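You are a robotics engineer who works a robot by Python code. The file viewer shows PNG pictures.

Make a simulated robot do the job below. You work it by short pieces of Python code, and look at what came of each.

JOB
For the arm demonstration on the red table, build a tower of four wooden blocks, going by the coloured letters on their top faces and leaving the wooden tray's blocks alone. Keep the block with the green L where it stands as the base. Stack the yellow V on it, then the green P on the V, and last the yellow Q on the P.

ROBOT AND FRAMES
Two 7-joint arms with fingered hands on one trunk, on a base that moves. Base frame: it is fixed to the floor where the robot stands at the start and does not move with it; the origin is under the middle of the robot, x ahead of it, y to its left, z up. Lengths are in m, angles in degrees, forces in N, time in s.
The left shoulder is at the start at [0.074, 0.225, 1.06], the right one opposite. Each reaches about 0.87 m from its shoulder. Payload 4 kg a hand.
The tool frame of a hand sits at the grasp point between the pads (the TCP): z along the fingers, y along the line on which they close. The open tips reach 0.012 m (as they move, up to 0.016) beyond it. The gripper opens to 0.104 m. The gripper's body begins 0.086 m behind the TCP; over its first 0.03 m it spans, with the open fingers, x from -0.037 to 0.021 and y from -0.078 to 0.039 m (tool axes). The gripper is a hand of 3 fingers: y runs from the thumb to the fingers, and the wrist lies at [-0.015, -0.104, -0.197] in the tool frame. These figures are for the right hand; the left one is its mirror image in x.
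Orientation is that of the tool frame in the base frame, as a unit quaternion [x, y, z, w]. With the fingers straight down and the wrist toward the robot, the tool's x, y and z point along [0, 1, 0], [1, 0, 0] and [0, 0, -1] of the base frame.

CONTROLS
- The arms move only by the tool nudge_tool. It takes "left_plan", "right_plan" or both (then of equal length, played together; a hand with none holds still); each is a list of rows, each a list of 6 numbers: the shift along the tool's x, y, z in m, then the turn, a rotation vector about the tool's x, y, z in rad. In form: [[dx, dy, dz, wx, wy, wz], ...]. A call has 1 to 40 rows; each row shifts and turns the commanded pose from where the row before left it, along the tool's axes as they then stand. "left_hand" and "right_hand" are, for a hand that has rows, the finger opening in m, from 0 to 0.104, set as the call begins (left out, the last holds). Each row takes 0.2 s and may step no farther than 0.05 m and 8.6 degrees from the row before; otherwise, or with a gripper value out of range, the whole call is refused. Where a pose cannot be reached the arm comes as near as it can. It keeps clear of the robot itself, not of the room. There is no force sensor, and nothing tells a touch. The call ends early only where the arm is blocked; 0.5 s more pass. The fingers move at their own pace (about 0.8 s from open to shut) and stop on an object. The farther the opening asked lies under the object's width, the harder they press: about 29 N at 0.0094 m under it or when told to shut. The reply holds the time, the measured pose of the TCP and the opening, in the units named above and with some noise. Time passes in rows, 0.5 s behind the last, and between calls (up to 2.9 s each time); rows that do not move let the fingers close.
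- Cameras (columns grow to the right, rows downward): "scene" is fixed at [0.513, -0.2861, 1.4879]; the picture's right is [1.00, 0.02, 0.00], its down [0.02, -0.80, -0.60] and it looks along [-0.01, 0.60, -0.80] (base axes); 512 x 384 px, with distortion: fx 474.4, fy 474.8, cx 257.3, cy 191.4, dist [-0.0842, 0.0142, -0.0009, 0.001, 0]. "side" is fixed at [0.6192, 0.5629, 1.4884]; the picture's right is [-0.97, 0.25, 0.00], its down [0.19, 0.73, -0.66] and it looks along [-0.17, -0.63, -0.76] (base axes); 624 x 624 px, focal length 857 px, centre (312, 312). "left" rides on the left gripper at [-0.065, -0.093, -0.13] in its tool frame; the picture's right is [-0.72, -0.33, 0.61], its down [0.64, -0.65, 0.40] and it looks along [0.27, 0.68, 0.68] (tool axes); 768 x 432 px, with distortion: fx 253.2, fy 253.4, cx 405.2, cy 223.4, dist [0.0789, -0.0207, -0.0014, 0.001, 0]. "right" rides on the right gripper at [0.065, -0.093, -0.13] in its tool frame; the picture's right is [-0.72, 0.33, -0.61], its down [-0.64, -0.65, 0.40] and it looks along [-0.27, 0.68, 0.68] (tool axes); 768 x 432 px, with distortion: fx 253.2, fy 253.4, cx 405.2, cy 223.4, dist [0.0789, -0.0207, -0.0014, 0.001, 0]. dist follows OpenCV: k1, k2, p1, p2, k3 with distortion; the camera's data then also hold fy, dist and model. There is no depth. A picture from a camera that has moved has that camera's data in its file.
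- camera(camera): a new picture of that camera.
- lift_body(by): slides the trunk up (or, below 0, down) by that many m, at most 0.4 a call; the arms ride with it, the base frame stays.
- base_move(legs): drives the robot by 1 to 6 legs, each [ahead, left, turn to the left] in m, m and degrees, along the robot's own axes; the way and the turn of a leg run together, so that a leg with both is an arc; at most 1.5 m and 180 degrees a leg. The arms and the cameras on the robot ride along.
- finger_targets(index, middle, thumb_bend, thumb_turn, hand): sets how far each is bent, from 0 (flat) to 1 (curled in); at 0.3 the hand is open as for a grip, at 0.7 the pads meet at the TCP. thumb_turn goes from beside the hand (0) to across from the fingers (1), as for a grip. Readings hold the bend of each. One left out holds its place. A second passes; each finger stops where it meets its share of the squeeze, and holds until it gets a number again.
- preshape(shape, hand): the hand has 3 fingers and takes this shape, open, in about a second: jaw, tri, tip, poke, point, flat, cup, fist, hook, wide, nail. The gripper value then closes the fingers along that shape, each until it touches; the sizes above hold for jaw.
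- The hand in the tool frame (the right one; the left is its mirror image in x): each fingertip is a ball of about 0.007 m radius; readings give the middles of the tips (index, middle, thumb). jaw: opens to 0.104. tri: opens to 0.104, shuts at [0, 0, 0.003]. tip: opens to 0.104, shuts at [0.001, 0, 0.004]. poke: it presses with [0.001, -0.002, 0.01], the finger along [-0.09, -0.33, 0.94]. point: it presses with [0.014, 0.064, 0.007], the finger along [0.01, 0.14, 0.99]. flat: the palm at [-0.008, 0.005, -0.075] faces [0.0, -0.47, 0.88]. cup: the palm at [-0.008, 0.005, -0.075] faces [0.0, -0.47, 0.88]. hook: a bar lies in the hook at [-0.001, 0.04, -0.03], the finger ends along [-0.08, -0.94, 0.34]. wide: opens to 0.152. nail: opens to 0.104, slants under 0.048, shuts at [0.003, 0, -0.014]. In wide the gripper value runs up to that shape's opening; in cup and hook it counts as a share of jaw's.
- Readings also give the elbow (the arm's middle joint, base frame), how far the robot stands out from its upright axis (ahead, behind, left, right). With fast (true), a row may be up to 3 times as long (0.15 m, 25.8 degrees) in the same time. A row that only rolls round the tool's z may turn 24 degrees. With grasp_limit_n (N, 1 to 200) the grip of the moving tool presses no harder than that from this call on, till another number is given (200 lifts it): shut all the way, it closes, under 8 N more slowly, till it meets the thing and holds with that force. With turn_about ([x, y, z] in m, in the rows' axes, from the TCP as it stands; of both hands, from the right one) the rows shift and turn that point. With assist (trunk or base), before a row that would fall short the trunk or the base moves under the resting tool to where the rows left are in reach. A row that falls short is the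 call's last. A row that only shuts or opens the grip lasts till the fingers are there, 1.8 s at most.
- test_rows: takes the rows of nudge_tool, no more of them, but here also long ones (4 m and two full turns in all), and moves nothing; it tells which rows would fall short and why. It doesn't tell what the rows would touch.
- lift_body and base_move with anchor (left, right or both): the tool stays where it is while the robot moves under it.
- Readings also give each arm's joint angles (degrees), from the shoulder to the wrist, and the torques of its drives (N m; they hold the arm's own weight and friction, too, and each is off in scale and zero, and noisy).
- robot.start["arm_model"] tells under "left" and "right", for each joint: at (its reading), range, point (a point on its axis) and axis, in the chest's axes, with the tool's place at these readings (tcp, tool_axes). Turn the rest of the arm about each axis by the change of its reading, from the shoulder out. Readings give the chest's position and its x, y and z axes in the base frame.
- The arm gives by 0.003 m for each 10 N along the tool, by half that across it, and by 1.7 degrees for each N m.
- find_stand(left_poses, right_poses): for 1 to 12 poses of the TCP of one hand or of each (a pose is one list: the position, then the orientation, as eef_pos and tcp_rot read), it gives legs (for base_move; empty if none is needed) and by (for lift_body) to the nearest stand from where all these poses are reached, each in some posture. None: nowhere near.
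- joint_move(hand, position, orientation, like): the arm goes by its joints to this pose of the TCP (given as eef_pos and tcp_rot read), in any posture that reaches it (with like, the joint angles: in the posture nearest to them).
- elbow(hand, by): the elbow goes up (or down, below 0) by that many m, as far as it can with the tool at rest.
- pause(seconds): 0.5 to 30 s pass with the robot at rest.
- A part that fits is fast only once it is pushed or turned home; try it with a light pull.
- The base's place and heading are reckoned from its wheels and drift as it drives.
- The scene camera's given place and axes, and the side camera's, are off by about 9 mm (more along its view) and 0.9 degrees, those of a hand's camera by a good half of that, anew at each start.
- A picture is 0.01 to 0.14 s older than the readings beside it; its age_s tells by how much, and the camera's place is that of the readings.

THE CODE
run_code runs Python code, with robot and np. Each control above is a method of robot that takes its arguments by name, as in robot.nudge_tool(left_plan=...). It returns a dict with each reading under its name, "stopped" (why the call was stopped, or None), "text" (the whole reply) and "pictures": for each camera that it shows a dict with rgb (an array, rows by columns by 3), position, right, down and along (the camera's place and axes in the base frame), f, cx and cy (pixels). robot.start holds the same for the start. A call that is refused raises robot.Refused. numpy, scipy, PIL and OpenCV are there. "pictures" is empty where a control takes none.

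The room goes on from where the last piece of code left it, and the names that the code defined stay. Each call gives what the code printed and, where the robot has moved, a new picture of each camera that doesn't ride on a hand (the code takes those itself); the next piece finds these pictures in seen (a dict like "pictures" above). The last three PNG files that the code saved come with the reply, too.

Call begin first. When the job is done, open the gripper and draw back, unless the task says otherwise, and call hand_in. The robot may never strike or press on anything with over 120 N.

Request:
begin()

```text
The code runs in /workdir/runs/start0.
time_s: 0.0
left_eef_pos: [0.4199, 0.3473, 0.999]
left_tcp_rot: [0.707, 0.707, -0.001, 0.0]
left_finger_gap: 0.1037
left_shape: jaw
left_bend: [0.3, 0.3, 0.3, 0.97]
left_fingertips: [[-0.0051, 0.0587, 0.0034], [0.0114, 0.0595, 0.0042], [-0.0002, -0.0594, 0.0029]]
left_joint angles: [10.9, 75.3, 26.8, 133.3, 78.6, -99.5, 38.4]
left_joint torques: [6.0, 11.07, 4.98, -0.22, -0.42, 0.54, 0.05]
left_elbow: [0.1303, 0.5368, 0.9988]
right_eef_pos: [0.4274, -0.1095, 0.991]
right_tcp_rot: [0.707, 0.707, -0.001, -0.001]
right_finger_gap: 0.1033
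right_shape: jaw
right_bend: [0.3, 0.3, 0.3, 0.97]
right_fingertips: [[0.0057, 0.0578, 0.0032], [-0.0112, 0.0583, 0.0037], [-0.0002, -0.0595, 0.0019]]
right_joint angles: [67.5, 53.6, -32.9, 139.7, 68.2, -115.3, 82.7]
right_joint torques: [12.84, 4.83, 6.86, -1.26, -0.46, 0.17, 0.2]
right_elbow: [0.3451, -0.4171, 1.0506]
trunk travel left (down, up): [-0.475, 0.465]
robot x, y, heading: [0.0002, -0.0006, 0.2]
stands out: [0.504, 0.343, 0.613, 0.489]
chest position: [0.0021, 0.0004, 1.0595]
chest axes: [[1.0, 0.0, -0.002], [0.0, 1.0, -0.0009], [0.002, 0.0009, 1.0]]
at 0 s; pictures: scene, side
```

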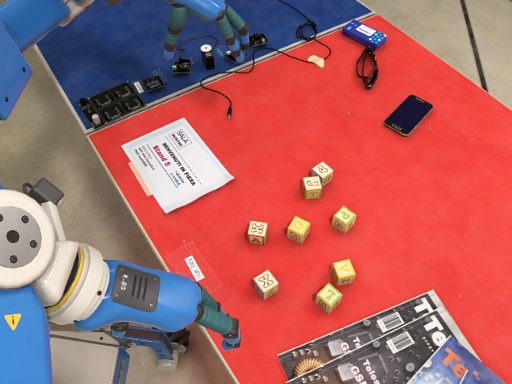

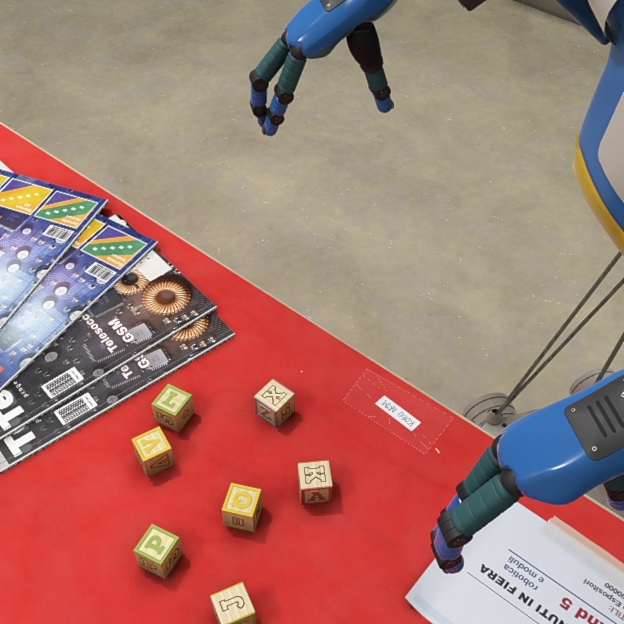

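```python
import numpy as np, cv2
from PIL import Image
s=robot.start
print([k for k in s.keys()])
for n,p in s['pictures'].items():
    print(n,{k:v for k,v in p.items() if k!='rgb'})
print(s['arm_model'])
def save(rgb,name,box=None,sc=1):
    im=Image.fromarray(rgb)
    if box: im=im.crop(box)
    if sc!=1: im=im.resize((int(im.width*sc),int(im.height*sc)),Image.LANCZOS)
    im.save(name)
save(s['pictures']['scene']['rgb'],'scene.png',(220,140,400,330),5)
save(s['pictures']['side']['rgb'],'side.png',(100,350,380,624),3.5)
```

```text
['stopped', 'text', 'time_s', 'left_eef_pos', 'left_tcp_rot', 'left_finger_gap', 'left_shape', 'left_bend', 'left_fingertips', 'left_joint angles', 'left_joint torques', 'left_elbow', 'right_eef_pos', 'right_tcp_rot', 'right_finger_gap', 'right_shape', 'right_bend', 'right_fingertips', 'right_joint angles', 'right_joint torques', 'right_elbow', 'trunk travel left (down, up)', 'robot x, y, heading', 'stands out', 'chest position', 'chest axes', 'pictures', 'arm_model']
scene {'position': array([ 0.513 , -0.2861,  1.4879]), 'right': array([0.9998, 0.021 , 0.    ]), 'down': array([ 0.0168, -0.7975, -0.6031]), 'along': array([-0.0127,  0.603 , -0.7977]), 'f': 474.4, 'cx': 257.3, 'cy': 191.4, 'fy': 474.8, 'dist': array([-0.0842,  0.0142, -0.0009,  0.001 ,  0.    ]), 'model': 'radial', 'age_s': 0.07}
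right {'position': array([ 0.3349, -0.0437,  1.1211]), 'right': array([ 0.3271, -0.7182,  0.6142]), 'down': array([-0.6532, -0.6415, -0.4022]), 'along': array([ 0.6829, -0.2696, -0.6789]), 'f': 253.2, 'cx': 405.2, 'cy': 223.4, 'fy': 253.4, 'dist': array([ 0.0789, -0.0207, -0.0014,  0.001 ,  0.    ]), 'model': 'radial', 'age_s': 0.026}
left {'position': array([0.3285, 0.2828, 1.1281]), 'right': array([-0.3265, -0.7197, -0.6128]), 'down': array([-0.6532,  0.6404, -0.4041]), 'along': array([ 0.6833,  0.2684, -0.6791]), 'f': 253.2, 'cx': 405.2, 'cy': 223.4, 'fy': 253.4, 'dist': array([ 0.0789, -0.0207, -0.0014,  0.001 ,  0.    ]), 'model': 'radial', 'age_s': 0.034}
side {'position': array([0.6192, 0.5629, 1.4884]), 'right': array([-0.9673,  0.2535,  0.    ]), 'down': array([ 0.1915,  0.7306, -0.6554]), 'along': array([-0.1662, -0.634 , -0.7553]), 'f': 857.2, 'cx': 312.0, 'cy': 312.0, 'age_s': 0.053}
{'left': {'at': [10.93, 75.33, 26.81, 133.26, 78.64, -99.54, 38.42], 'range': [[-66.0, 170.0], [-23.0, 147.0], [-147.0, 147.0], [2.0, 144.0], [-164.0, 164.0], [-115.0, 115.0], [-172.0, 172.0]], 'point': [[0.0679, 0.154, 0.0011], [0.0718, 0.2239, 0.0016], [0.0815, 0.3165, -0.0218], [0.1281, 0.5346, -0.0584], [0.1995, 0.4942, 0.0098], [0.3117, 0.3608, 0.1399], [0.345, 0.3608, 0.0961]], 'axis': [[0.0006, -0.9551, -0.2964], [0.9815, -0.0562, 0.183], [-0.1005, -0.9648, 0.243], [0.588, -0.2546, -0.7677], [-0.5156, 0.6134, -0.5983], [-0.4952, -0.7831, -0.3762], [-0.6042, -0.0007, 0.7969]], 'slides': [False, False, False, False, False, False, False], 'tcp': [0.4168, 0.3459, -0.057], 'tool_axes': [[-0.0001, 1.0, 0.0009], [1.0, 0.0, 0.003], [0.003, 0.0009, -1.0]]}, 'right': {'at': [67.51, 53.63, -32.94, 139.67, 68.23, -115.28, 82.69], 'range': [[-66.0, 170.0], [-23.0, 147.0], [-147.0, 147.0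], [2.0, 144.0], [-164.0, 164.0], [-115.0, 115.0], [-172.0, 172.0]], 'point': [[0.0679, -0.156, 0.0009], [0.087, -0.2222, 0.013], [0.1584, -0.2854, 0.0017], [0.3435, -0.4146, -0.0097], [0.355, -0.3216, 0.0413], [0.3188, -0.1264, 0.1305], [0.352, -0.1264, 0.0867]], 'axis': [[-0.0006, -0.9556, 0.2946], [-0.3808, -0.2722, -0.8837], [0.7435, -0.6583, -0.1176], [-0.2542, -0.4409, 0.8608], [-0.1665, 0.8967, 0.4102], [0.7905, -0.1273, 0.5991], [0.604, 0.0005, -0.797]], 'slides': [False, False, False, False, False, False, False], 'tcp': [0.4238, -0.1112, -0.0664], 'tool_axes': [[-0.0003, 1.0, 0.0004], [1.0, 0.0003, 0.0028], [0.0028, 0.0004, -1.0]]}}
at 0 s; pictures: scene.png, side.png
```

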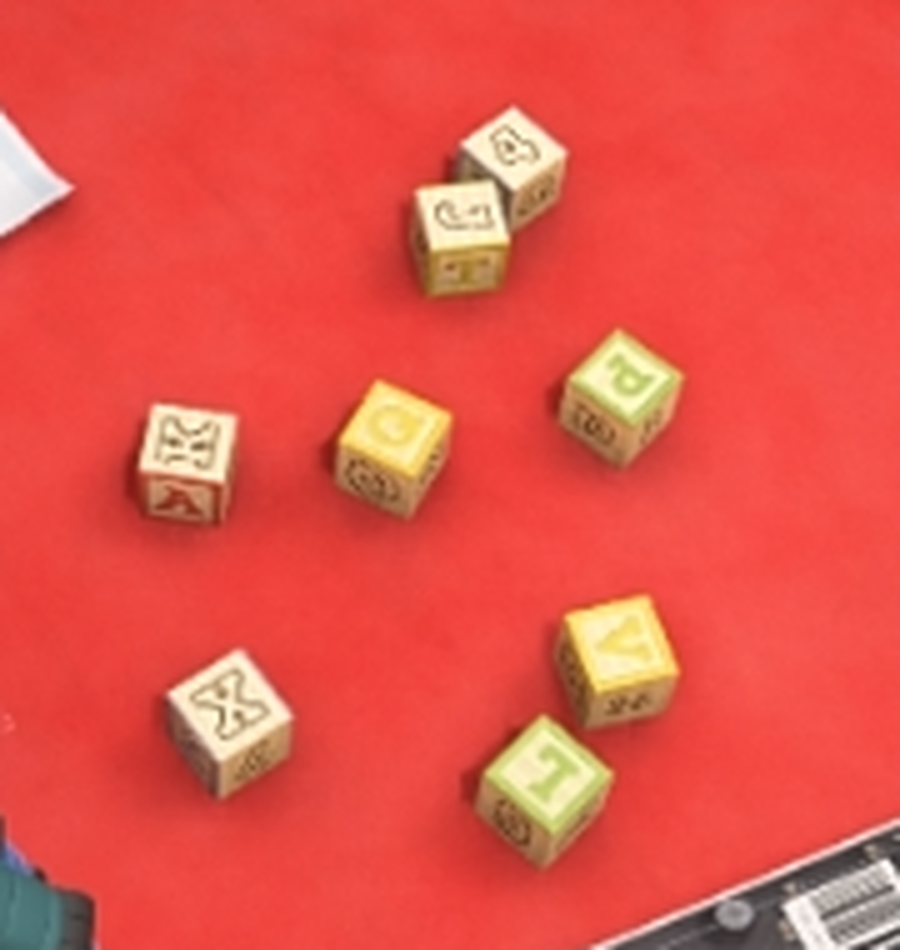

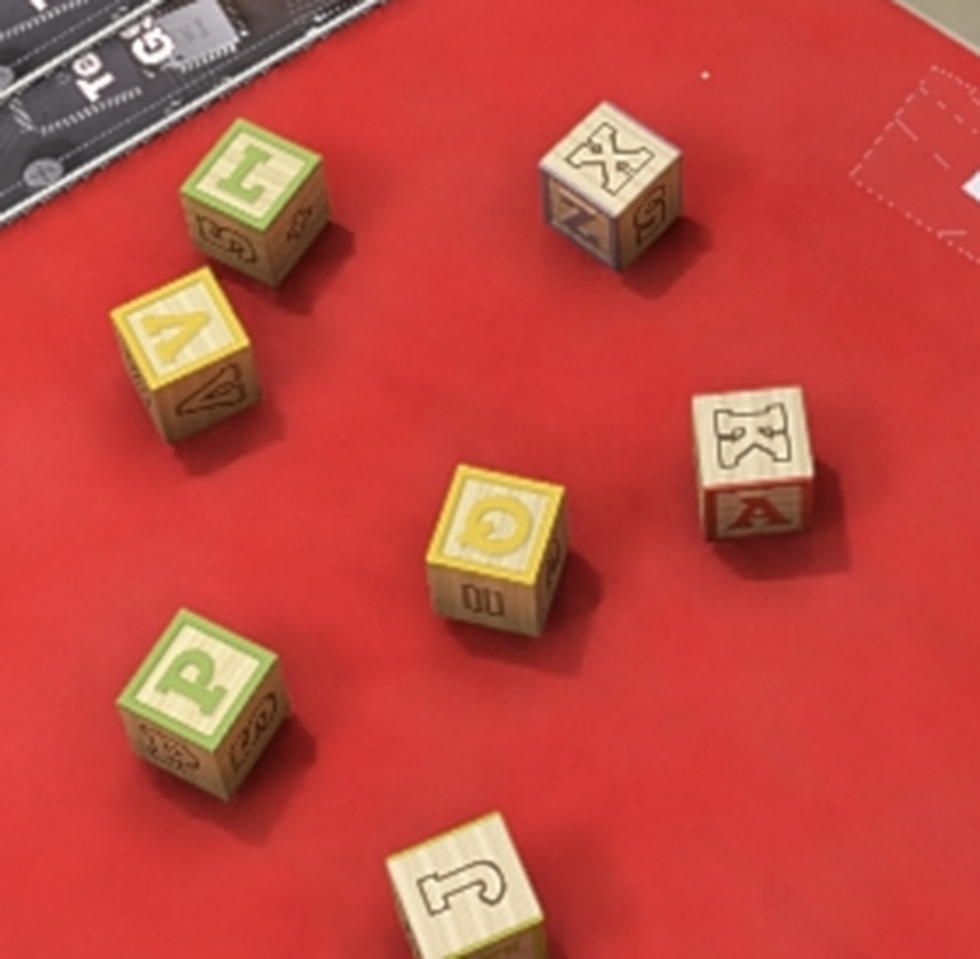

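```python
from scipy.spatial.transform import Rotation as Rot
np.set_printoptions(precision=4,suppress=True)
def KD(p):
    K=np.array([[p['f'],0,p['cx']],[0,p.get('fy',p['f']),p['cy']],[0,0,1.]])
    D=np.array(p.get('dist',np.zeros(5)),float)
    return K,D
def Rc(p): return np.array([p['right'],p['down'],p['along']])
def ray(p,uv):
    K,D=KD(p)
    n=cv2.undistortPointsIter(np.array([[uv]],float),K,D,None,None,(cv2.TERM_CRITERIA_COUNT|cv2.TERM_CRITERIA_EPS,50,1e-9))[0,0]
    d=Rc(p).T@np.array([n[0],n[1],1]); return np.array(p['position']),d/np.linalg.norm(d)
def proj(p,X):
    K,D=KD(p); X=np.atleast_2d(X)
    Xc=(X-p['position'])@Rc(p).T
    return cv2.projectPoints(Xc.astype(float),np.zeros(3),np.zeros(3),K,D)[0][:,0]
def tri(rays):
    A=np.zeros((3,3));b=np.zeros(3)
    for o,d in rays:
        M=np.eye(3)-np.outer(d,d);A+=M;b+=M@o
    X=np.linalg.solve(A,b)
    return X,[np.linalg.norm(np.cross(X-o,d)) for o,d in rays]
def onz(p,uv,z):
    o,d=ray(p,uv); return o+d*(z-o[2])/d[2]
P0=s['pictures']
C={'L':([(240,118),(323,155),(265,231),(181,192)],[(548,836),(478,776),(544,714),(613,775)]),
'V':([(207,268),(249,343),(155,390),(111,315)],[(594,695),(563,612),(651,595),(680,673)]),
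'Q':([(459,464),(567,486),(535,585),(426,561)],[(411,478),(337,443),(380,379),(453,414)]),
'P':([(184,609),(279,655),(214,749),(118,702)],[(630,428),(563,383),(619,329),(683,378)])}
for k,(a,b) in C.items():
    X=[]
    for u,v in zip(a,b):
        x,e=tri([ray(P0['side'],(100+u[0]/3.5-.5,350+u[1]/3.5-.5)),ray(P0['scene'],(220+v[0]/5-.5,140+v[1]/5-.5))]);X.append(x);print(k,x,np.round(e,4))
    X=np.array(X);d=np.roll(X,-1,0)-X
    print(k,X.mean(0),np.linalg.norm(d,axis=1),np.degrees(np.arctan2(d[:,1],d[:,0]))%90)
save(P0['left']['rgb'],'l.png',sc=1.5);save(P0['right']['rgb'],'r.png',sc=1.5)
```

```text
L [0.6255 0.0227 0.7771] [0.0044 0.0044]
L [0.6041 0.0427 0.7781] [0.0045 0.0045]
L [0.6256 0.065  0.7788] [0.0033 0.0033]
L [0.6469 0.0444 0.777 ] [0.0032 0.0032]
L [0.6255 0.0437 0.7778] [0.0293 0.031  0.0297 0.0304] [47.0688 46.0389 45.9865 45.2988]
V [0.643  0.0726 0.7779] [0.0035 0.0035]
V [0.6348 0.102  0.7808] [0.0039 0.0039]
V [0.6635 0.1095 0.78  ] [0.002 0.002]
V [0.6717 0.0813 0.7779] [0.0027 0.0027]
V [0.6533 0.0914 0.7791] [0.0306 0.0297 0.0295 0.03  ] [15.6533 14.7399 16.1136 16.7446]
Q [0.5857 0.1536 0.7812] [0.0044 0.0044]
Q [0.5597 0.1674 0.7815] [0.0041 0.0041]
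Q [0.5748 0.1941 0.783 ] [0.0033 0.0033]
Q [0.6005 0.18   0.7824] [0.0034 0.0034]
Q [0.5802 0.1738 0.782 ] [0.0294 0.0307 0.0294 0.0303] [62.162  60.6082 61.3735 60.7213]
P [0.6635 0.1767 0.7805] [0.0032 0.0032]
P [0.6414 0.1956 0.7804] [0.0037 0.0037]
P [0.6619 0.2178 0.7834] [0.0025 0.0025]
P [0.6837 0.1982 0.7812] [0.0025 0.0025]
P [0.6626 0.1971 0.7814] [0.029  0.0305 0.0294 0.0295] [49.5273 47.2953 47.976  46.7367]
at 0 s; pictures: l.png, r.png
```

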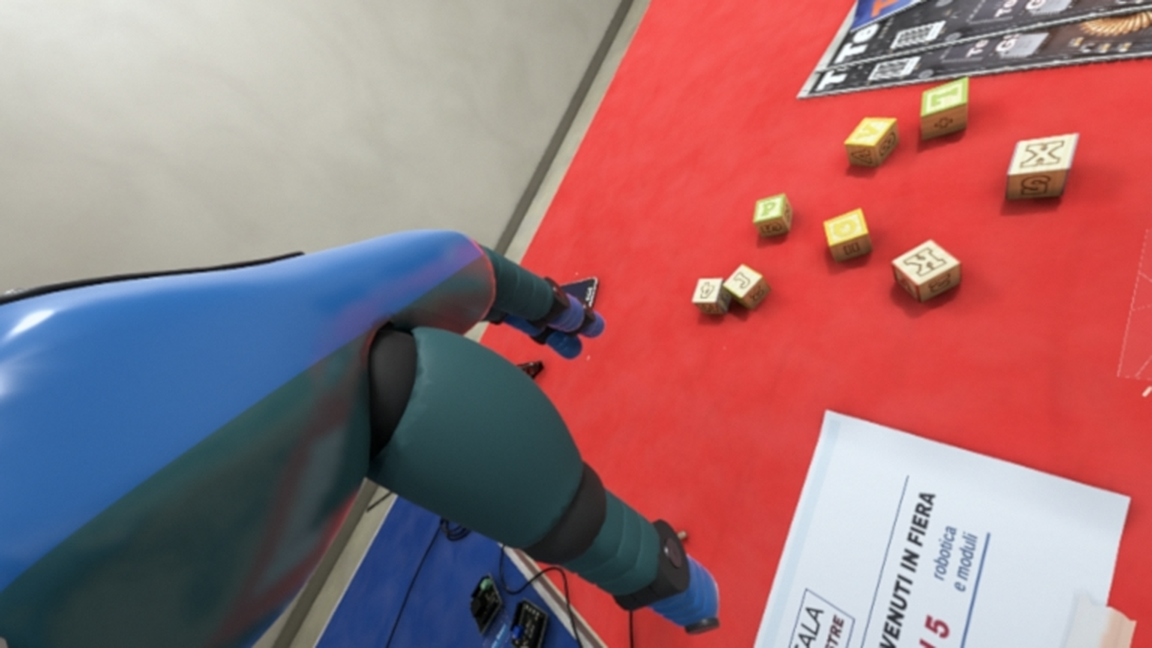

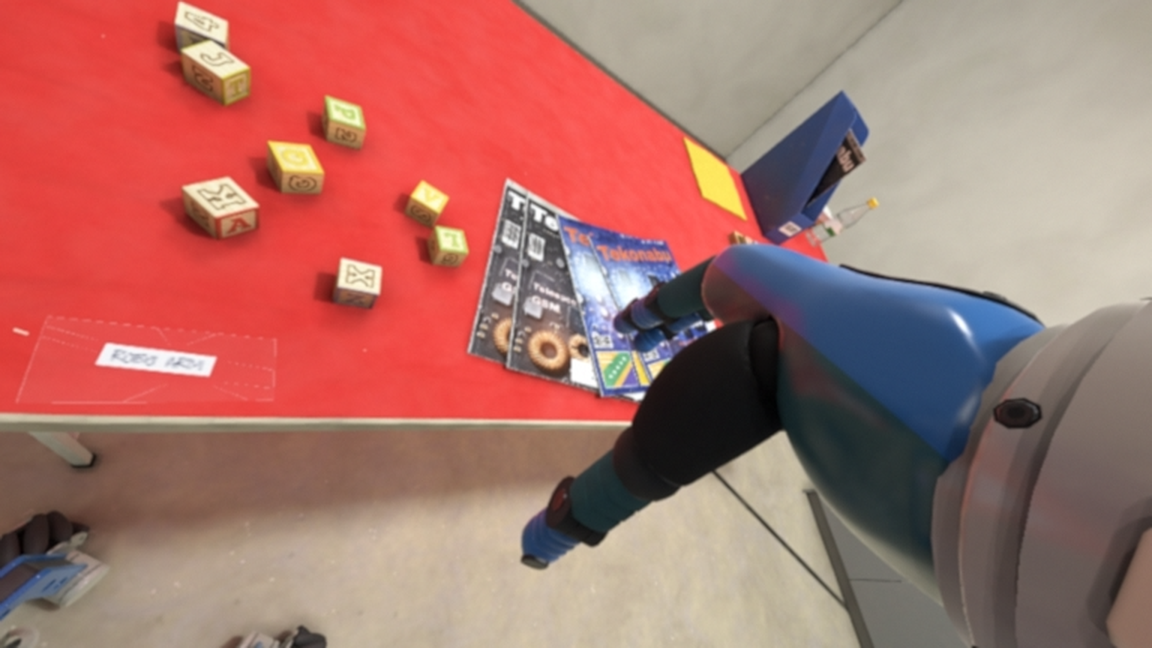

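```python
last=dict(s)
def Ryaw(psi,tilt=0):
    a=np.radians(psi)
    R=np.array([[-np.sin(a),np.cos(a),0],[np.cos(a),np.sin(a),0],[0,0,-1.]]).T
    return R@Rot.from_euler('x',tilt,degrees=True).as_matrix()
def pose(r,h): return np.array(r[h+'_eef_pos']),Rot.from_quat(r[h+'_tcp_rot']).as_matrix()
cmd={h:pose(s,h) for h in('left','right')}
def rows_to(p0,R0,p1,R1,step=0.03,ang=6,n=None):
    rv=Rot.from_matrix(R0.T@R1).as_rotvec()
    if n is None: n=max(1,int(np.ceil(np.linalg.norm(p1-p0)/step)),int(np.ceil(np.degrees(np.linalg.norm(rv))/ang)))
    out=[];R=R0
    for i in range(n):
        out.append([float(v) for v in np.r_[R.T@(p1-p0)/n,rv/n]]);R=R@Rot.from_rotvec(rv/n).as_matrix()
    return out
def rep(r,h):
    p,R=pose(r,h)
    print(h,'t',r['time_s'],'pos',p,'yaw %.1f'%np.degrees(np.arctan2(R[1,1],R[0,1])),'z',R[:,2],'gap',r[h+'_finger_gap'],'stopped',r['stopped'])
def go(h,p,R=None,step=0.03,ang=6,grip=None,pad=0,quiet=False,**kw):
    global last
    p0,R0=cmd[h];p=np.array(p,float)
    if R is None:R=R0
    rows=rows_to(p0,R0,p,R,step,ang)+[[0.]*6]*pad
    a={h+'_plan':rows}
    if grip is not None:a[h+'_hand']=grip
    r=robot.nudge_tool(**a,**kw);last=r
    cmd[h]=(p,R)
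    pm,Rm=pose(r,h)
    if r['stopped'] or np.linalg.norm(pm-p)>0.008:
        print('!!',r['text']);
    if not quiet:rep(r,h)
    return r
def test(h,wps):
    p0,R0=cmd[h];rows=[]
    for p,R in wps:
        p=np.array(p,float);rows+=rows_to(p0,R0,p,R,n=1);p0,R0=p,R
    r=robot.test_rows(**{h+'_plan':rows});print(r['text'])
test('left',[((0.653,0.091,0.87),Ryaw(16)),((0.653,0.091,0.765),Ryaw(16)),((0.653,0.091,0.85),Ryaw(16)),((0.6255,0.0437,0.85),Ryaw(-44)),((0.6255,0.0437,0.795),Ryaw(-44)),((0.6255,0.0437,0.92),Ryaw(-44)),((0.663,0.197,0.9),Ryaw(-42)),((0.663,0.197,0.765),Ryaw(-42)),((0.58,0.174,0.9),Ryaw(-29)),((0.58,0.174,0.765),Ryaw(-29))])
```

```text
every row is in reach
left fingertips at the last pose, as now bent (base frame): [[0.628, 0.14, 0.764], [0.637, 0.155, 0.763], [0.528, 0.202, 0.765]]
at 0 s; pictures: scene, side
```

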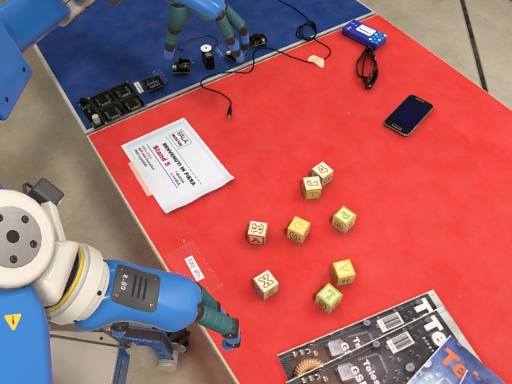

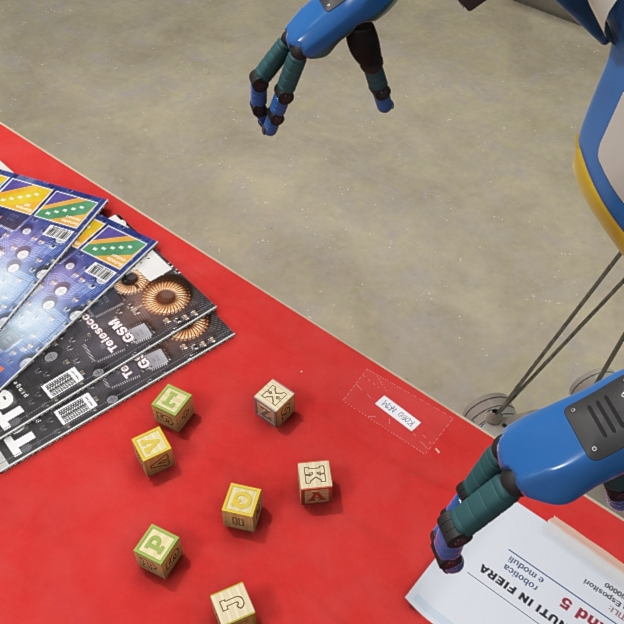

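```python
views=[]
def snap(c,keep=True):
    r=robot.camera(camera=c);p=r['pictures'][c]
    if c in('left','right'): p['tcp']=pose(r,c)
    p['cam']=c;p['r']={k:v for k,v in r.items() if k!='pictures'}
    if keep:views.append(p)
    return p
cmd['left']=(cmd['left'][0],Ryaw(0));cmd['right']=(cmd['right'][0],Ryaw(0))
go('left',(0.55,0.22,0.90),Ryaw(-10),pad=2);a=snap('left')
go('left',(0.60,0.16,0.85),Ryaw(-40),pad=2);b=snap('left')
go('left',(0.62,0.13,0.85),Ryaw(15),pad=2);c=snap('left')
for n,p in zip('abc',(a,b,c)):save(p['rgb'],n+'.png',sc=1.5)
```

```text
left t 3.0 pos [0.5506 0.2214 0.9037] yaw -10.3 z [-0.0054  0.0033 -1.    ] gap 0.1037 stopped None
Traceback (most recent call last):
  File "code4", line 10, in <module>
    go('left',(0.55,0.22,0.90),Ryaw(-10),pad=2);a=snap('left')
                                                  ~~~~^^^^^^^^
  File "code4", line 5, in snap
    if c in('left','right'): p['tcp']=pose(r,c)
                                      ~~~~^^^^^
  File "code3", line 7, in pose
    def pose(r,h): return np.array(r[h+'_eef_pos']),Rot.from_quat(r[h+'_tcp_rot']).as_matrix()
                                   ~^^^^^^^^^^^^^^
KeyError: 'left_eef_pos'
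at 3 s; pictures: scene, side
```

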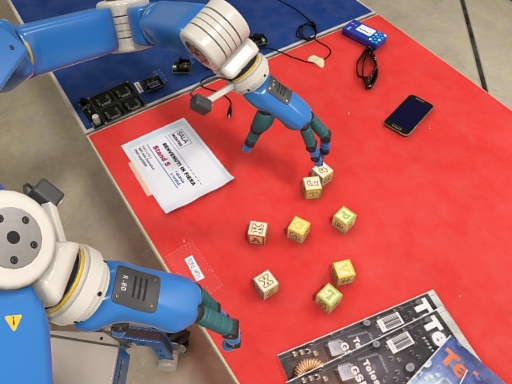

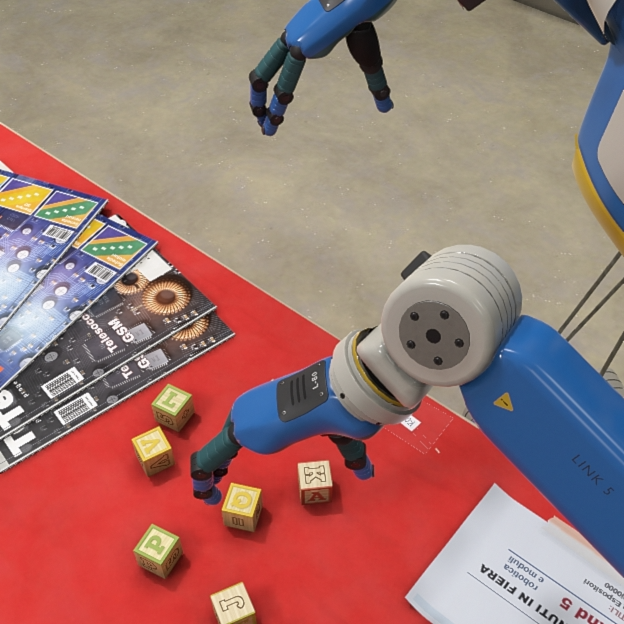

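```python
print(last['text'])
def snap(c,keep=True):
    r=robot.camera(camera=c);p=r['pictures'][c]
    if c in('left','right'): p['tcp']=pose(last,c)
    p['cam']=c;p['r']={k:v for k,v in last.items() if k!='pictures'}
    if keep:views.append(p)
    return p
r=robot.pause(seconds=0.5);last=r;rep(r,'left')
a=snap('left');print({k:v for k,v in a.items() if k not in('rgb','r')})
go('left',(0.60,0.16,0.85),Ryaw(-40),pad=3);b=snap('left')
go('left',(0.62,0.13,0.85),Ryaw(15),pad=3);c=snap('left')
for n,p in zip('abc',(a,b,c)):save(p['rgb'],n+'.png',sc=1.5)
```

```text
time_s: 3.0
left_eef_pos: [0.5506, 0.2214, 0.9037]
left_tcp_rot: [0.768, 0.641, -0.001, -0.003]
left_finger_gap: 0.1037
left_shape: jaw
left_bend: [0.3, 0.3, 0.3, 0.97]
left_fingertips: [[-0.0051, 0.0587, 0.0034], [0.0114, 0.0595, 0.0042], [-0.0002, -0.0594, 0.0029]]
left_joint angles: [40.4, 61.0, -22.0, 120.6, 57.0, -87.7, 39.9]
left_joint torques: [11.7, 8.72, 6.64, 2.32, -0.34, 0.52, 0.08]
left_elbow: [0.2575, 0.4748, 0.9684]
right_eef_pos: [0.4286, -0.11, 0.9897]
right_tcp_rot: [0.707, 0.707, -0.001, -0.001]
right_finger_gap: 0.1033
right_shape: jaw
right_bend: [0.3, 0.3, 0.3, 0.97]
right_fingertips: [[0.0057, 0.0578, 0.0032], [-0.0112, 0.0583, 0.0037], [-0.0002, -0.0595, 0.0019]]
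right_joint angles: [67.5, 53.6, -32.9, 139.7, 68.3, -115.3, 82.7]
right_joint torques: [12.9, 5.01, 6.82, -1.14, -0.46, 0.14, 0.22]
right_elbow: [0.3451, -0.4171, 1.0506]
left joints allow a turn about the tool's z of: [200.0, -130.0]
trunk travel left (down, up): [-0.475, 0.465]
robot x, y, heading: [0.0002, -0.0006, 0.2]
stands out: [0.629, 0.343, 0.556, 0.49]
chest position: [0.0026, -0.0001, 1.0595]
chest axes: [[1.0, 0.0, -0.0024], [0.0, 1.0, -0.0004], [0.0024, 0.0004, 1.0]]
left t 3.6 pos [0.5507 0.2214 0.9038] yaw -10.3 z [-0.0054  0.0033 -1.    ] gap 0.1037 stopped None
{'position': array([0.4468, 0.1729, 1.0361]), 'right': array([-0.4512, -0.6479, -0.6136]), 'down': array([-0.531 ,  0.7476, -0.399 ]), 'along': array([ 0.7173,  0.1458, -0.6814]), 'f': 253.2, 'cx': 405.2, 'cy': 223.4, 'fy': 253.4, 'dist': array([ 0.0789, -0.0207, -0.0014,  0.001 ,  0.    ]), 'model': 'radial', 'age_s': 0.026, 'tcp': (array([0.5507, 0.2214, 0.9038]), array([[ 0.1788,  0.9839, -0.0054],
       [ 0.9839, -0.1788,  0.0033],
       [ 0.0023, -0.0059, -1.    ]])), 'cam': 'left'}
left t 5.4 pos [0.6006 0.1614 0.8522] yaw -40.1 z [-0.0008  0.0018 -1.    ] gap 0.1037 stopped None
left t 8.3 pos [0.6193 0.1303 0.8509] yaw 15.0 z [ 0.0016 -0.0012 -1.    ] gap 0.1037 stopped None
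at 8 s; pictures: scene, side, a.png, b.png, c.png
```

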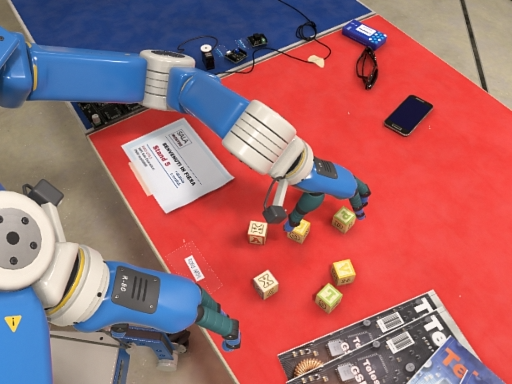

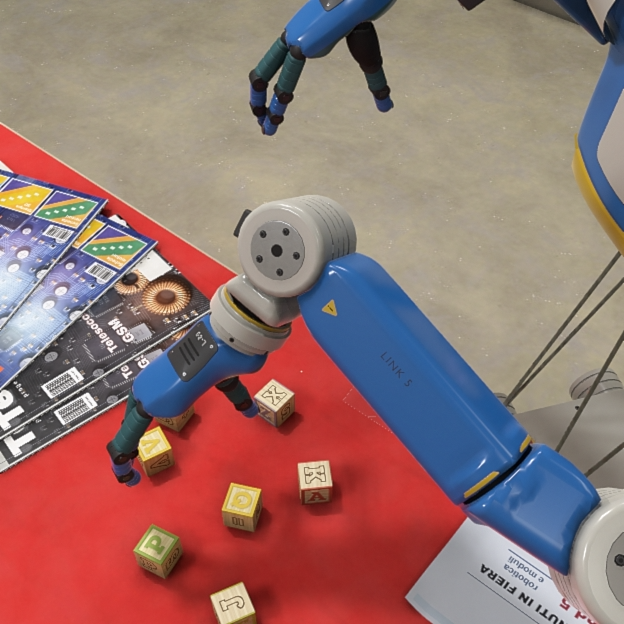

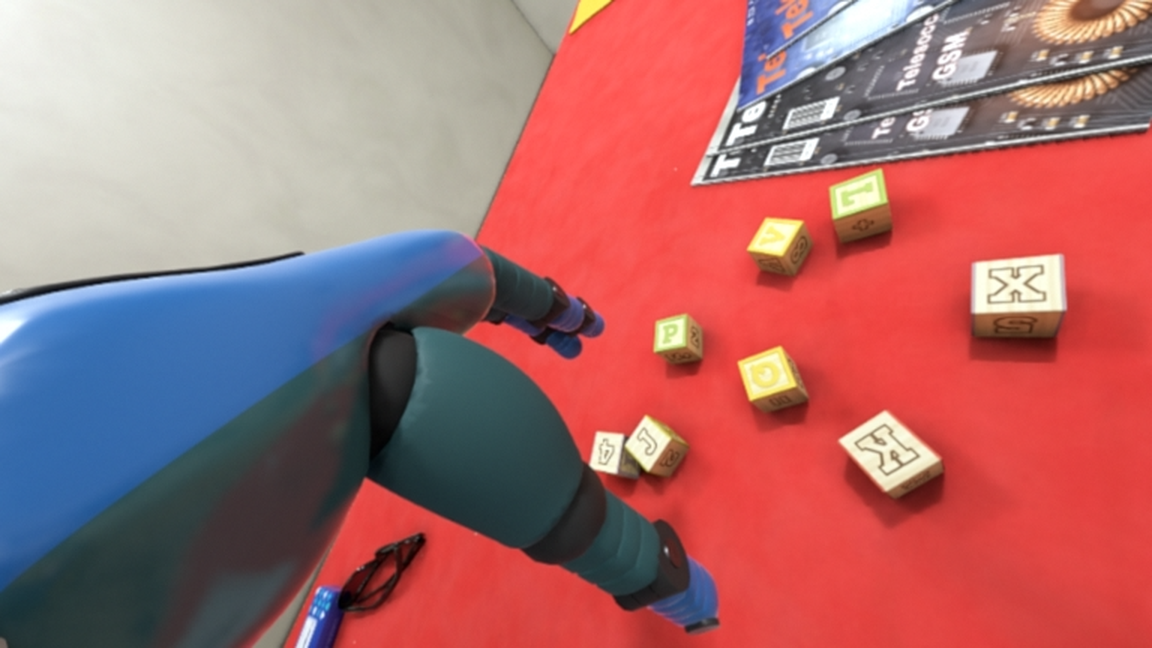

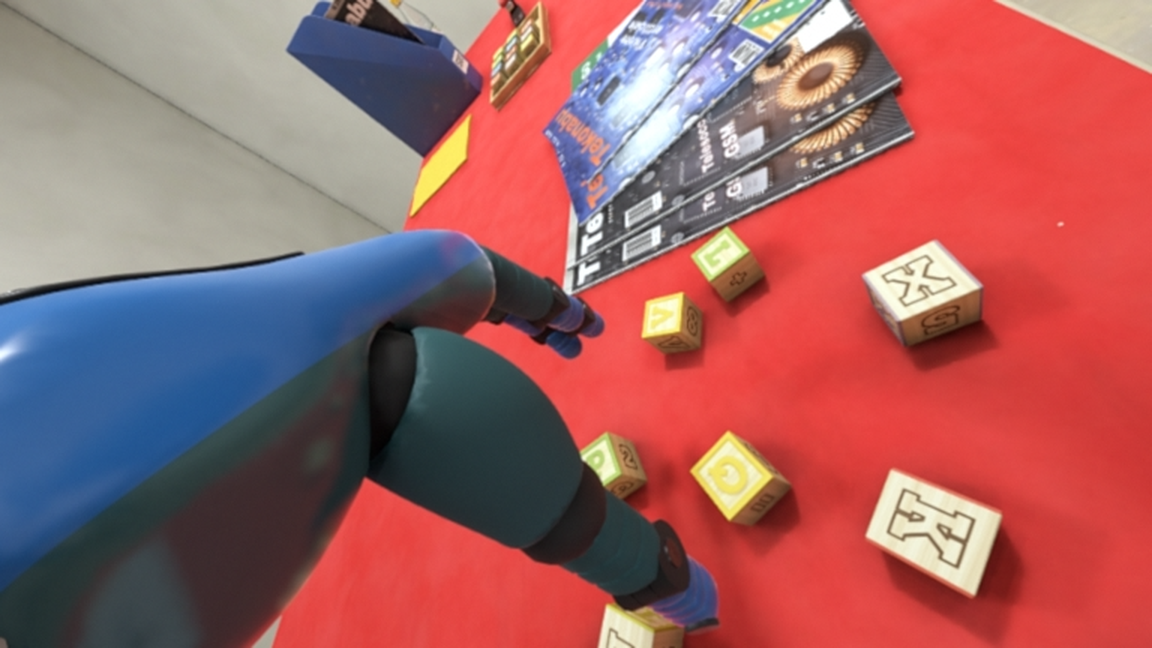

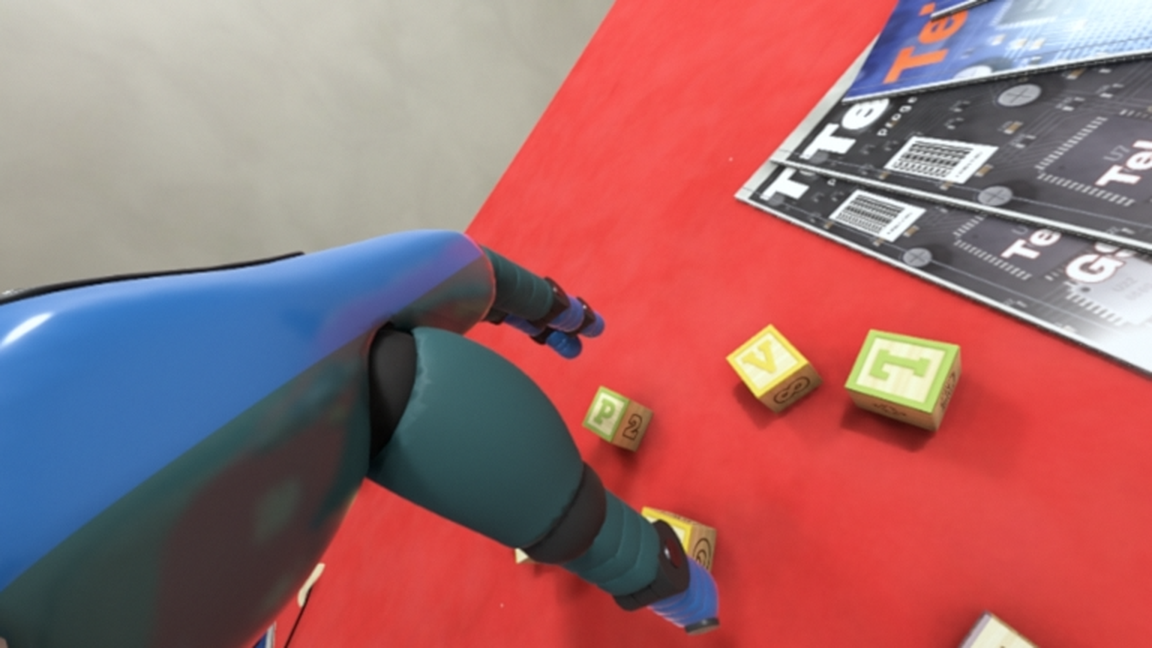

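```python
go('left',(0.655,0.10,0.835),Ryaw(16),pad=3);snap('left')
go('left',(0.63,0.06,0.84),Ryaw(-44),pad=3);snap('left')
go('left',(0.60,0.12,0.86),Ryaw(-65),pad=3);snap('left')
go('left',(0.66,0.21,0.84),Ryaw(-42),pad=3);snap('left')
go('left',(0.58,0.19,0.84),Ryaw(-29),pad=3);snap('left')
go('left',(0.60,0.19,0.87),Ryaw(0,18),pad=3);snap('left')
go('left',(0.60,0.17,0.88),Ryaw(-20,-15),pad=3);snap('left')
go('left',(0.60,0.19,0.88),Ryaw(16),pad=3);snap('left')
B={'L':[0.6255,0.0437,0.779,46.],'V':[0.6533,0.0914,0.779,16.],'Q':[0.5802,0.1738,0.779,61.],'P':[0.6626,0.1971,0.779,48.]}
def cube(b,S=0.030):
    a=np.radians(b[3]);u=np.array([np.cos(a),np.sin(a),0]);v=np.array([-np.sin(a),np.cos(a),0]);c=np.array(b[:3])
    top=np.array([c+S/2*(i*u+j*v) for i,j in((1,1),(-1,1),(-1,-1),(1,-1))])
    return np.vstack([top,top-[0,0,S]])
E=[(0,1),(1,2),(2,3),(3,0),(4,5),(5,6),(6,7),(7,4),(0,4),(1,5),(2,6),(3,7)]
def overlay(p,cubes,sc=2,box=None):
    im=cv2.resize(p['rgb'],None,fx=sc,fy=sc,interpolation=cv2.INTER_CUBIC)
    for c in cubes:
        uv=(proj(p,c)+.5)*sc-.5
        for i,j in E: cv2.line(im,tuple(int(x*16) for x in uv[i]),tuple(int(x*16) for x in uv[j]),(0,255,255),1,cv2.LINE_AA,4)
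    if box: im=im[int(box[1]*sc):int(box[3]*sc),int(box[0]*sc):int(box[2]*sc)]
    return im
ims=[overlay(p,[cube(b) for b in B.values()],1.2,(360,60,720,432)) for p in views]
while len(ims)%4: ims.append(ims[0]*0)
Image.fromarray(np.vstack([np.hstack(ims[i:i+4]) for i in range(0,len(ims),4)])).save('m.png')
```

```text
left t 9.5 pos [0.6541 0.0978 0.8365] yaw 15.8 z [-0.0028 -0.0004 -1.    ] gap 0.1037 stopped None
left t 12.3 pos [0.6285 0.0604 0.8426] yaw -43.8 z [-0.0021 -0.0052 -1.    ] gap 0.1037 stopped None
left t 13.8 pos [0.6011 0.1185 0.8633] yaw -64.8 z [-0.003  -0.0048 -1.    ] gap 0.1037 stopped None
left t 15.3 pos [0.6591 0.2104 0.8404] yaw -41.9 z [-0.002  -0.0053 -1.    ] gap 0.1037 stopped None
left t 16.7 pos [0.5786 0.191  0.8417] yaw -29.1 z [ 0.002  -0.0034 -1.    ] gap 0.1037 stopped None
left t 18.8 pos [0.6002 0.1904 0.873 ] yaw -0.1 z [-0.306 -0.004 -0.952] gap 0.1037 stopped None
left t 21.0 pos [0.5996 0.1687 0.8826] yaw -20.1 z [ 0.2418 -0.0899 -0.9662] gap 0.1037 stopped None
left t 23.1 pos [0.6007 0.19   0.8832] yaw 15.8 z [ 0.004  0.002 -1.   ] gap 0.1037 stopped None
at 23 s; pictures: scene, side, m.png
```

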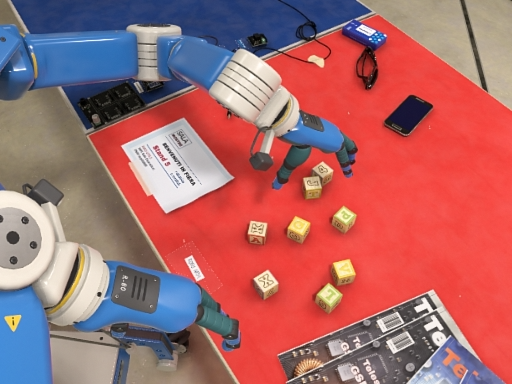

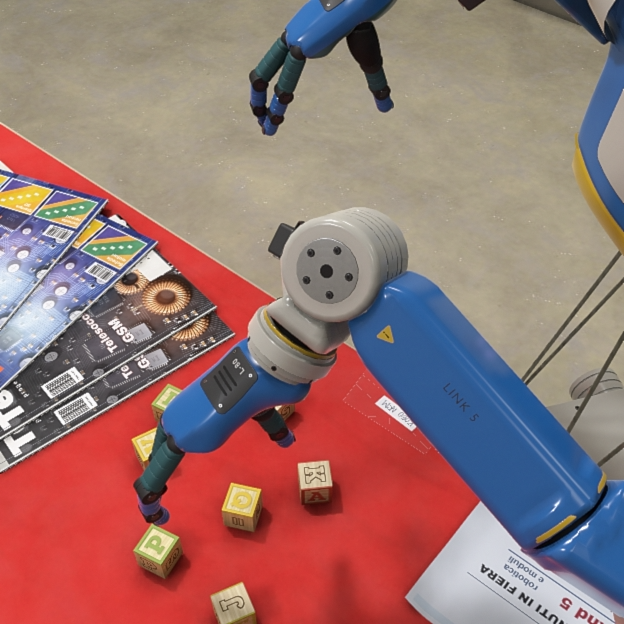

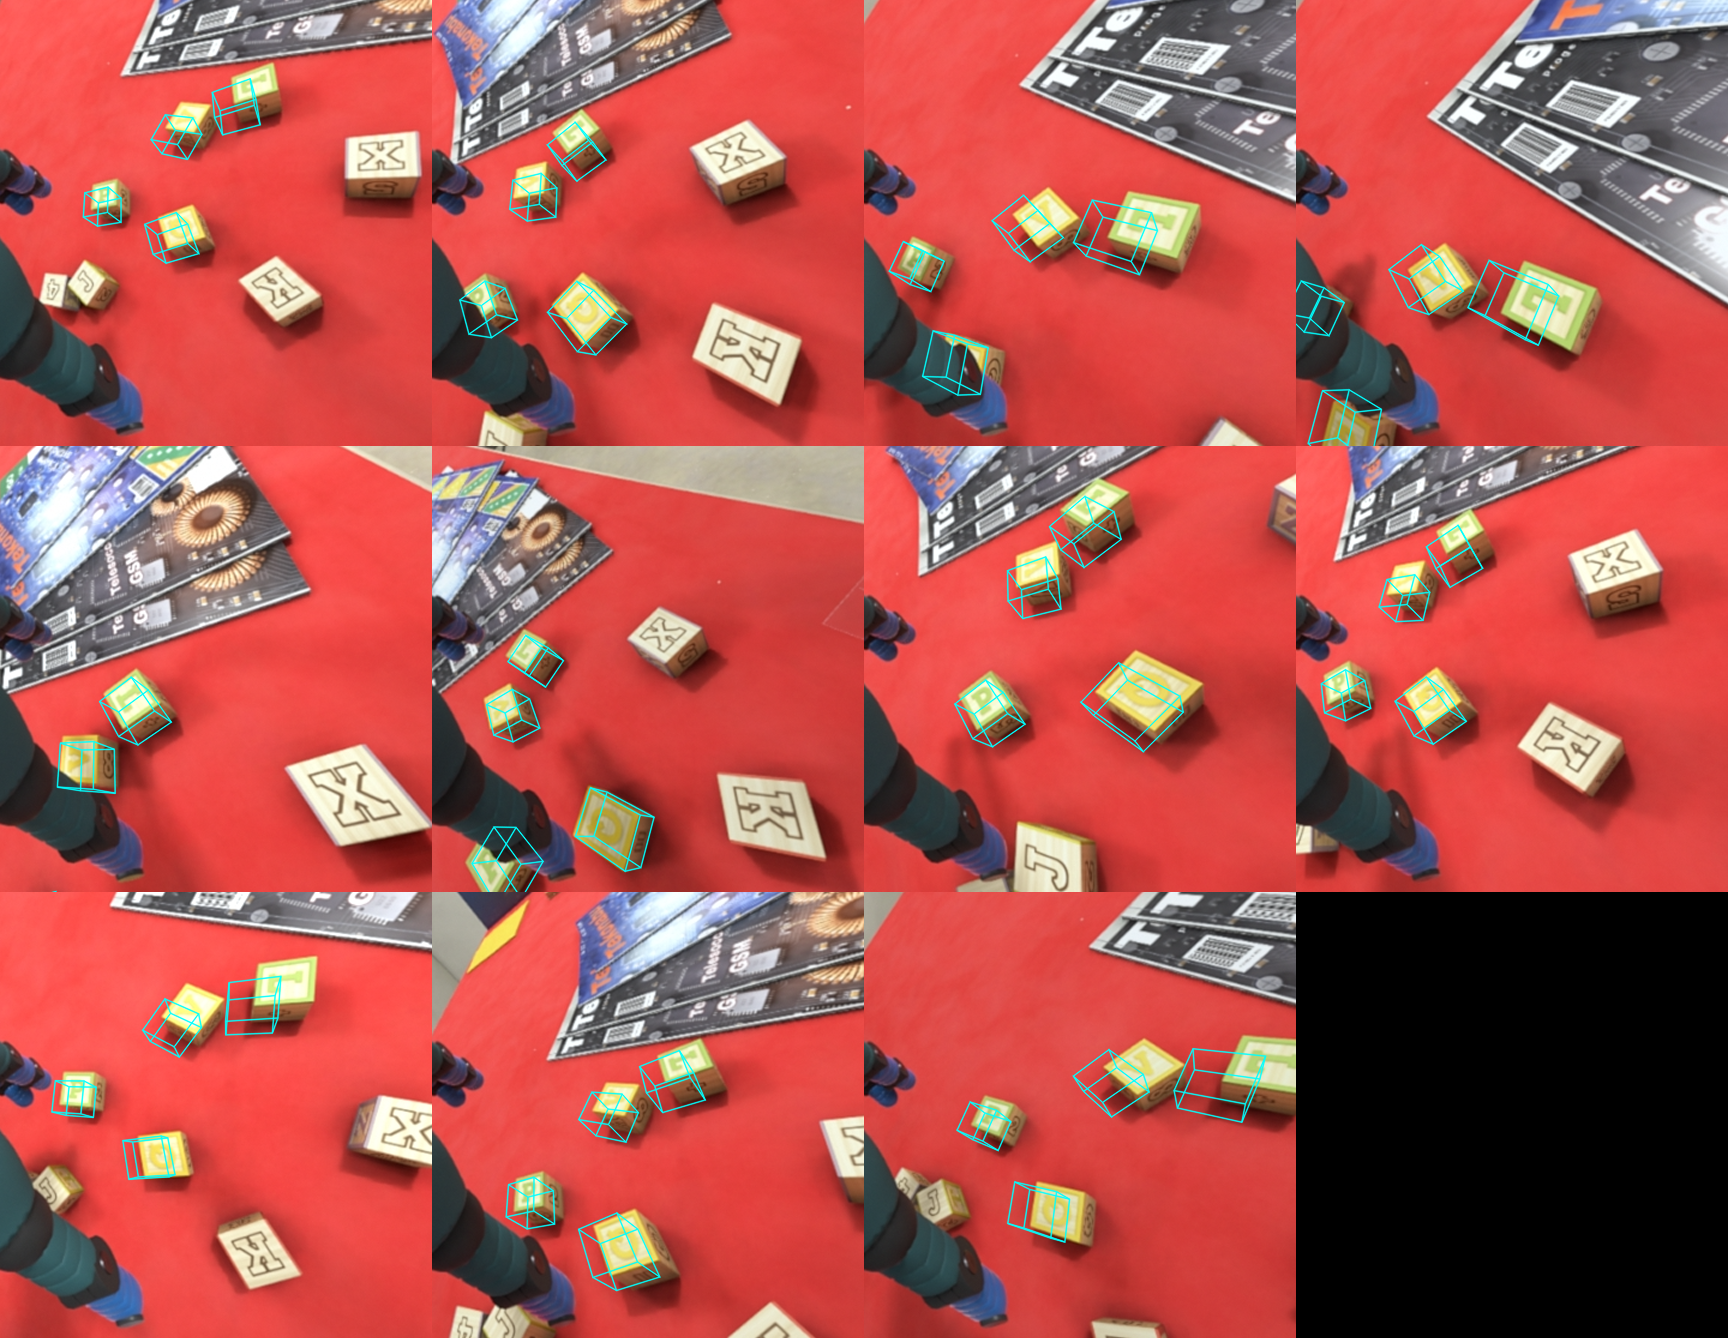

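```python
from scipy.optimize import least_squares
from scipy import ndimage as ndi
from scipy.spatial import ConvexHull
def woodmask(rgb):
    f=cv2.GaussianBlur(rgb.astype(np.float32),(0,0),0.6)
    R,G,Bl=f[...,0],f[...,1],f[...,2]
    return ndi.binary_fill_holes((G>0.48*R)&(G>Bl*1.08)&(R>Bl*1.12))
# hand-picked approximate centres from the montage (tile px /1.2 + (360,60))
tile={0:{'L':(255,94),'V':(191,125),'Q':(186,232),'P':(110,200)},
1:{'L':(582-432,138),'V':(537-432,185),'Q':(592-432,309)},
2:{'L':(1155-864,231),'V':(1050-864,222),'P':(927-864,261)},
3:{'L':(1553-1296,307),'V':(1446-1296,280)},
4:{'L':(140,704-446)},
5:{'L':(533-432,654-446),'V':(507-432,708-446),'Q':(614-432,826-446)},
6:{'L':(1100-864,515-446),'V':(1043-864,573-446),'Q':(1148-864,694-446),'P':(995-864,706-446)},
7:{'L':(1465-1296,537-446),'V':(1411-1296,586-446),'Q':(1440-1296,703-446),'P':(1347-1296,687-446)},
8:{'L':(285,990-892),'V':(192,1014-892),'Q':(164,1154-892),'P':(83,1094-892)},
9:{'L':(692-432,1071-892),'V':(624-432,1108-892),'Q':(640-432,1248-892),'P':(538-432,1198-892)},
10:{'V':(1146-864,1074-892),'Q':(1065-864,1213-892),'P':(1000-864,1120-892)}}
def corr(p,c):
    q=dict(p);R=Rc(p)
    q['position']=p['position']+R.T@c[:3]
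    R2=Rot.from_rotvec(c[3:6]).as_matrix()@R
    q['right'],q['down'],q['along']=R2
    if len(c)>6:
        q['f']=p['f']*(1+c[6]);q['fy']=p.get('fy',p['f'])*(1+c[6]);q['cx']=p['cx']+c[7];q['cy']=p['cy']+c[8]
    return q
names=list('LVQP')
def res0(x):
    out=[]
    for i,t in tile.items():
        q=corr(views[i],x[:6])
        for k,uv in t.items():
            j=names.index(k)
            out+=list(proj(q,np.r_[x[7+2*j:9+2*j],x[6]-0.015])[0]-(np.array(uv)/1.2+(360,60)))
    return np.r_[out,x[:3]/0.005,x[3:6]/0.01]
x0=np.r_[np.zeros(6),0.779,np.ravel([B[k][:2] for k in names])]
o=least_squares(res0,x0,x_scale=0.01);print(o.x,np.std(o.fun))
cal=o.x[:6].copy()
for j,k in enumerate(names):B[k][:3]=[o.x[7+2*j],o.x[8+2*j],o.x[6]]
ims=[overlay(corr(p,cal),[cube(b) for b in B.values()],1.2,(360,60,720,432)) for p in views]
while len(ims)%4: ims.append(ims[0]*0)
Image.fromarray(np.vstack([np.hstack(ims[i:i+4]) for i in range(0,len(ims),4)])).save('m.png')
```

```text
[-0.0012 -0.0022  0.0167 -0.0023  0.0045  0.008   0.7827  0.6286  0.0327
  0.6569  0.0794  0.5844  0.1615  0.6664  0.1855] 1.2925848687134731
at 23 s; pictures: m.png
```

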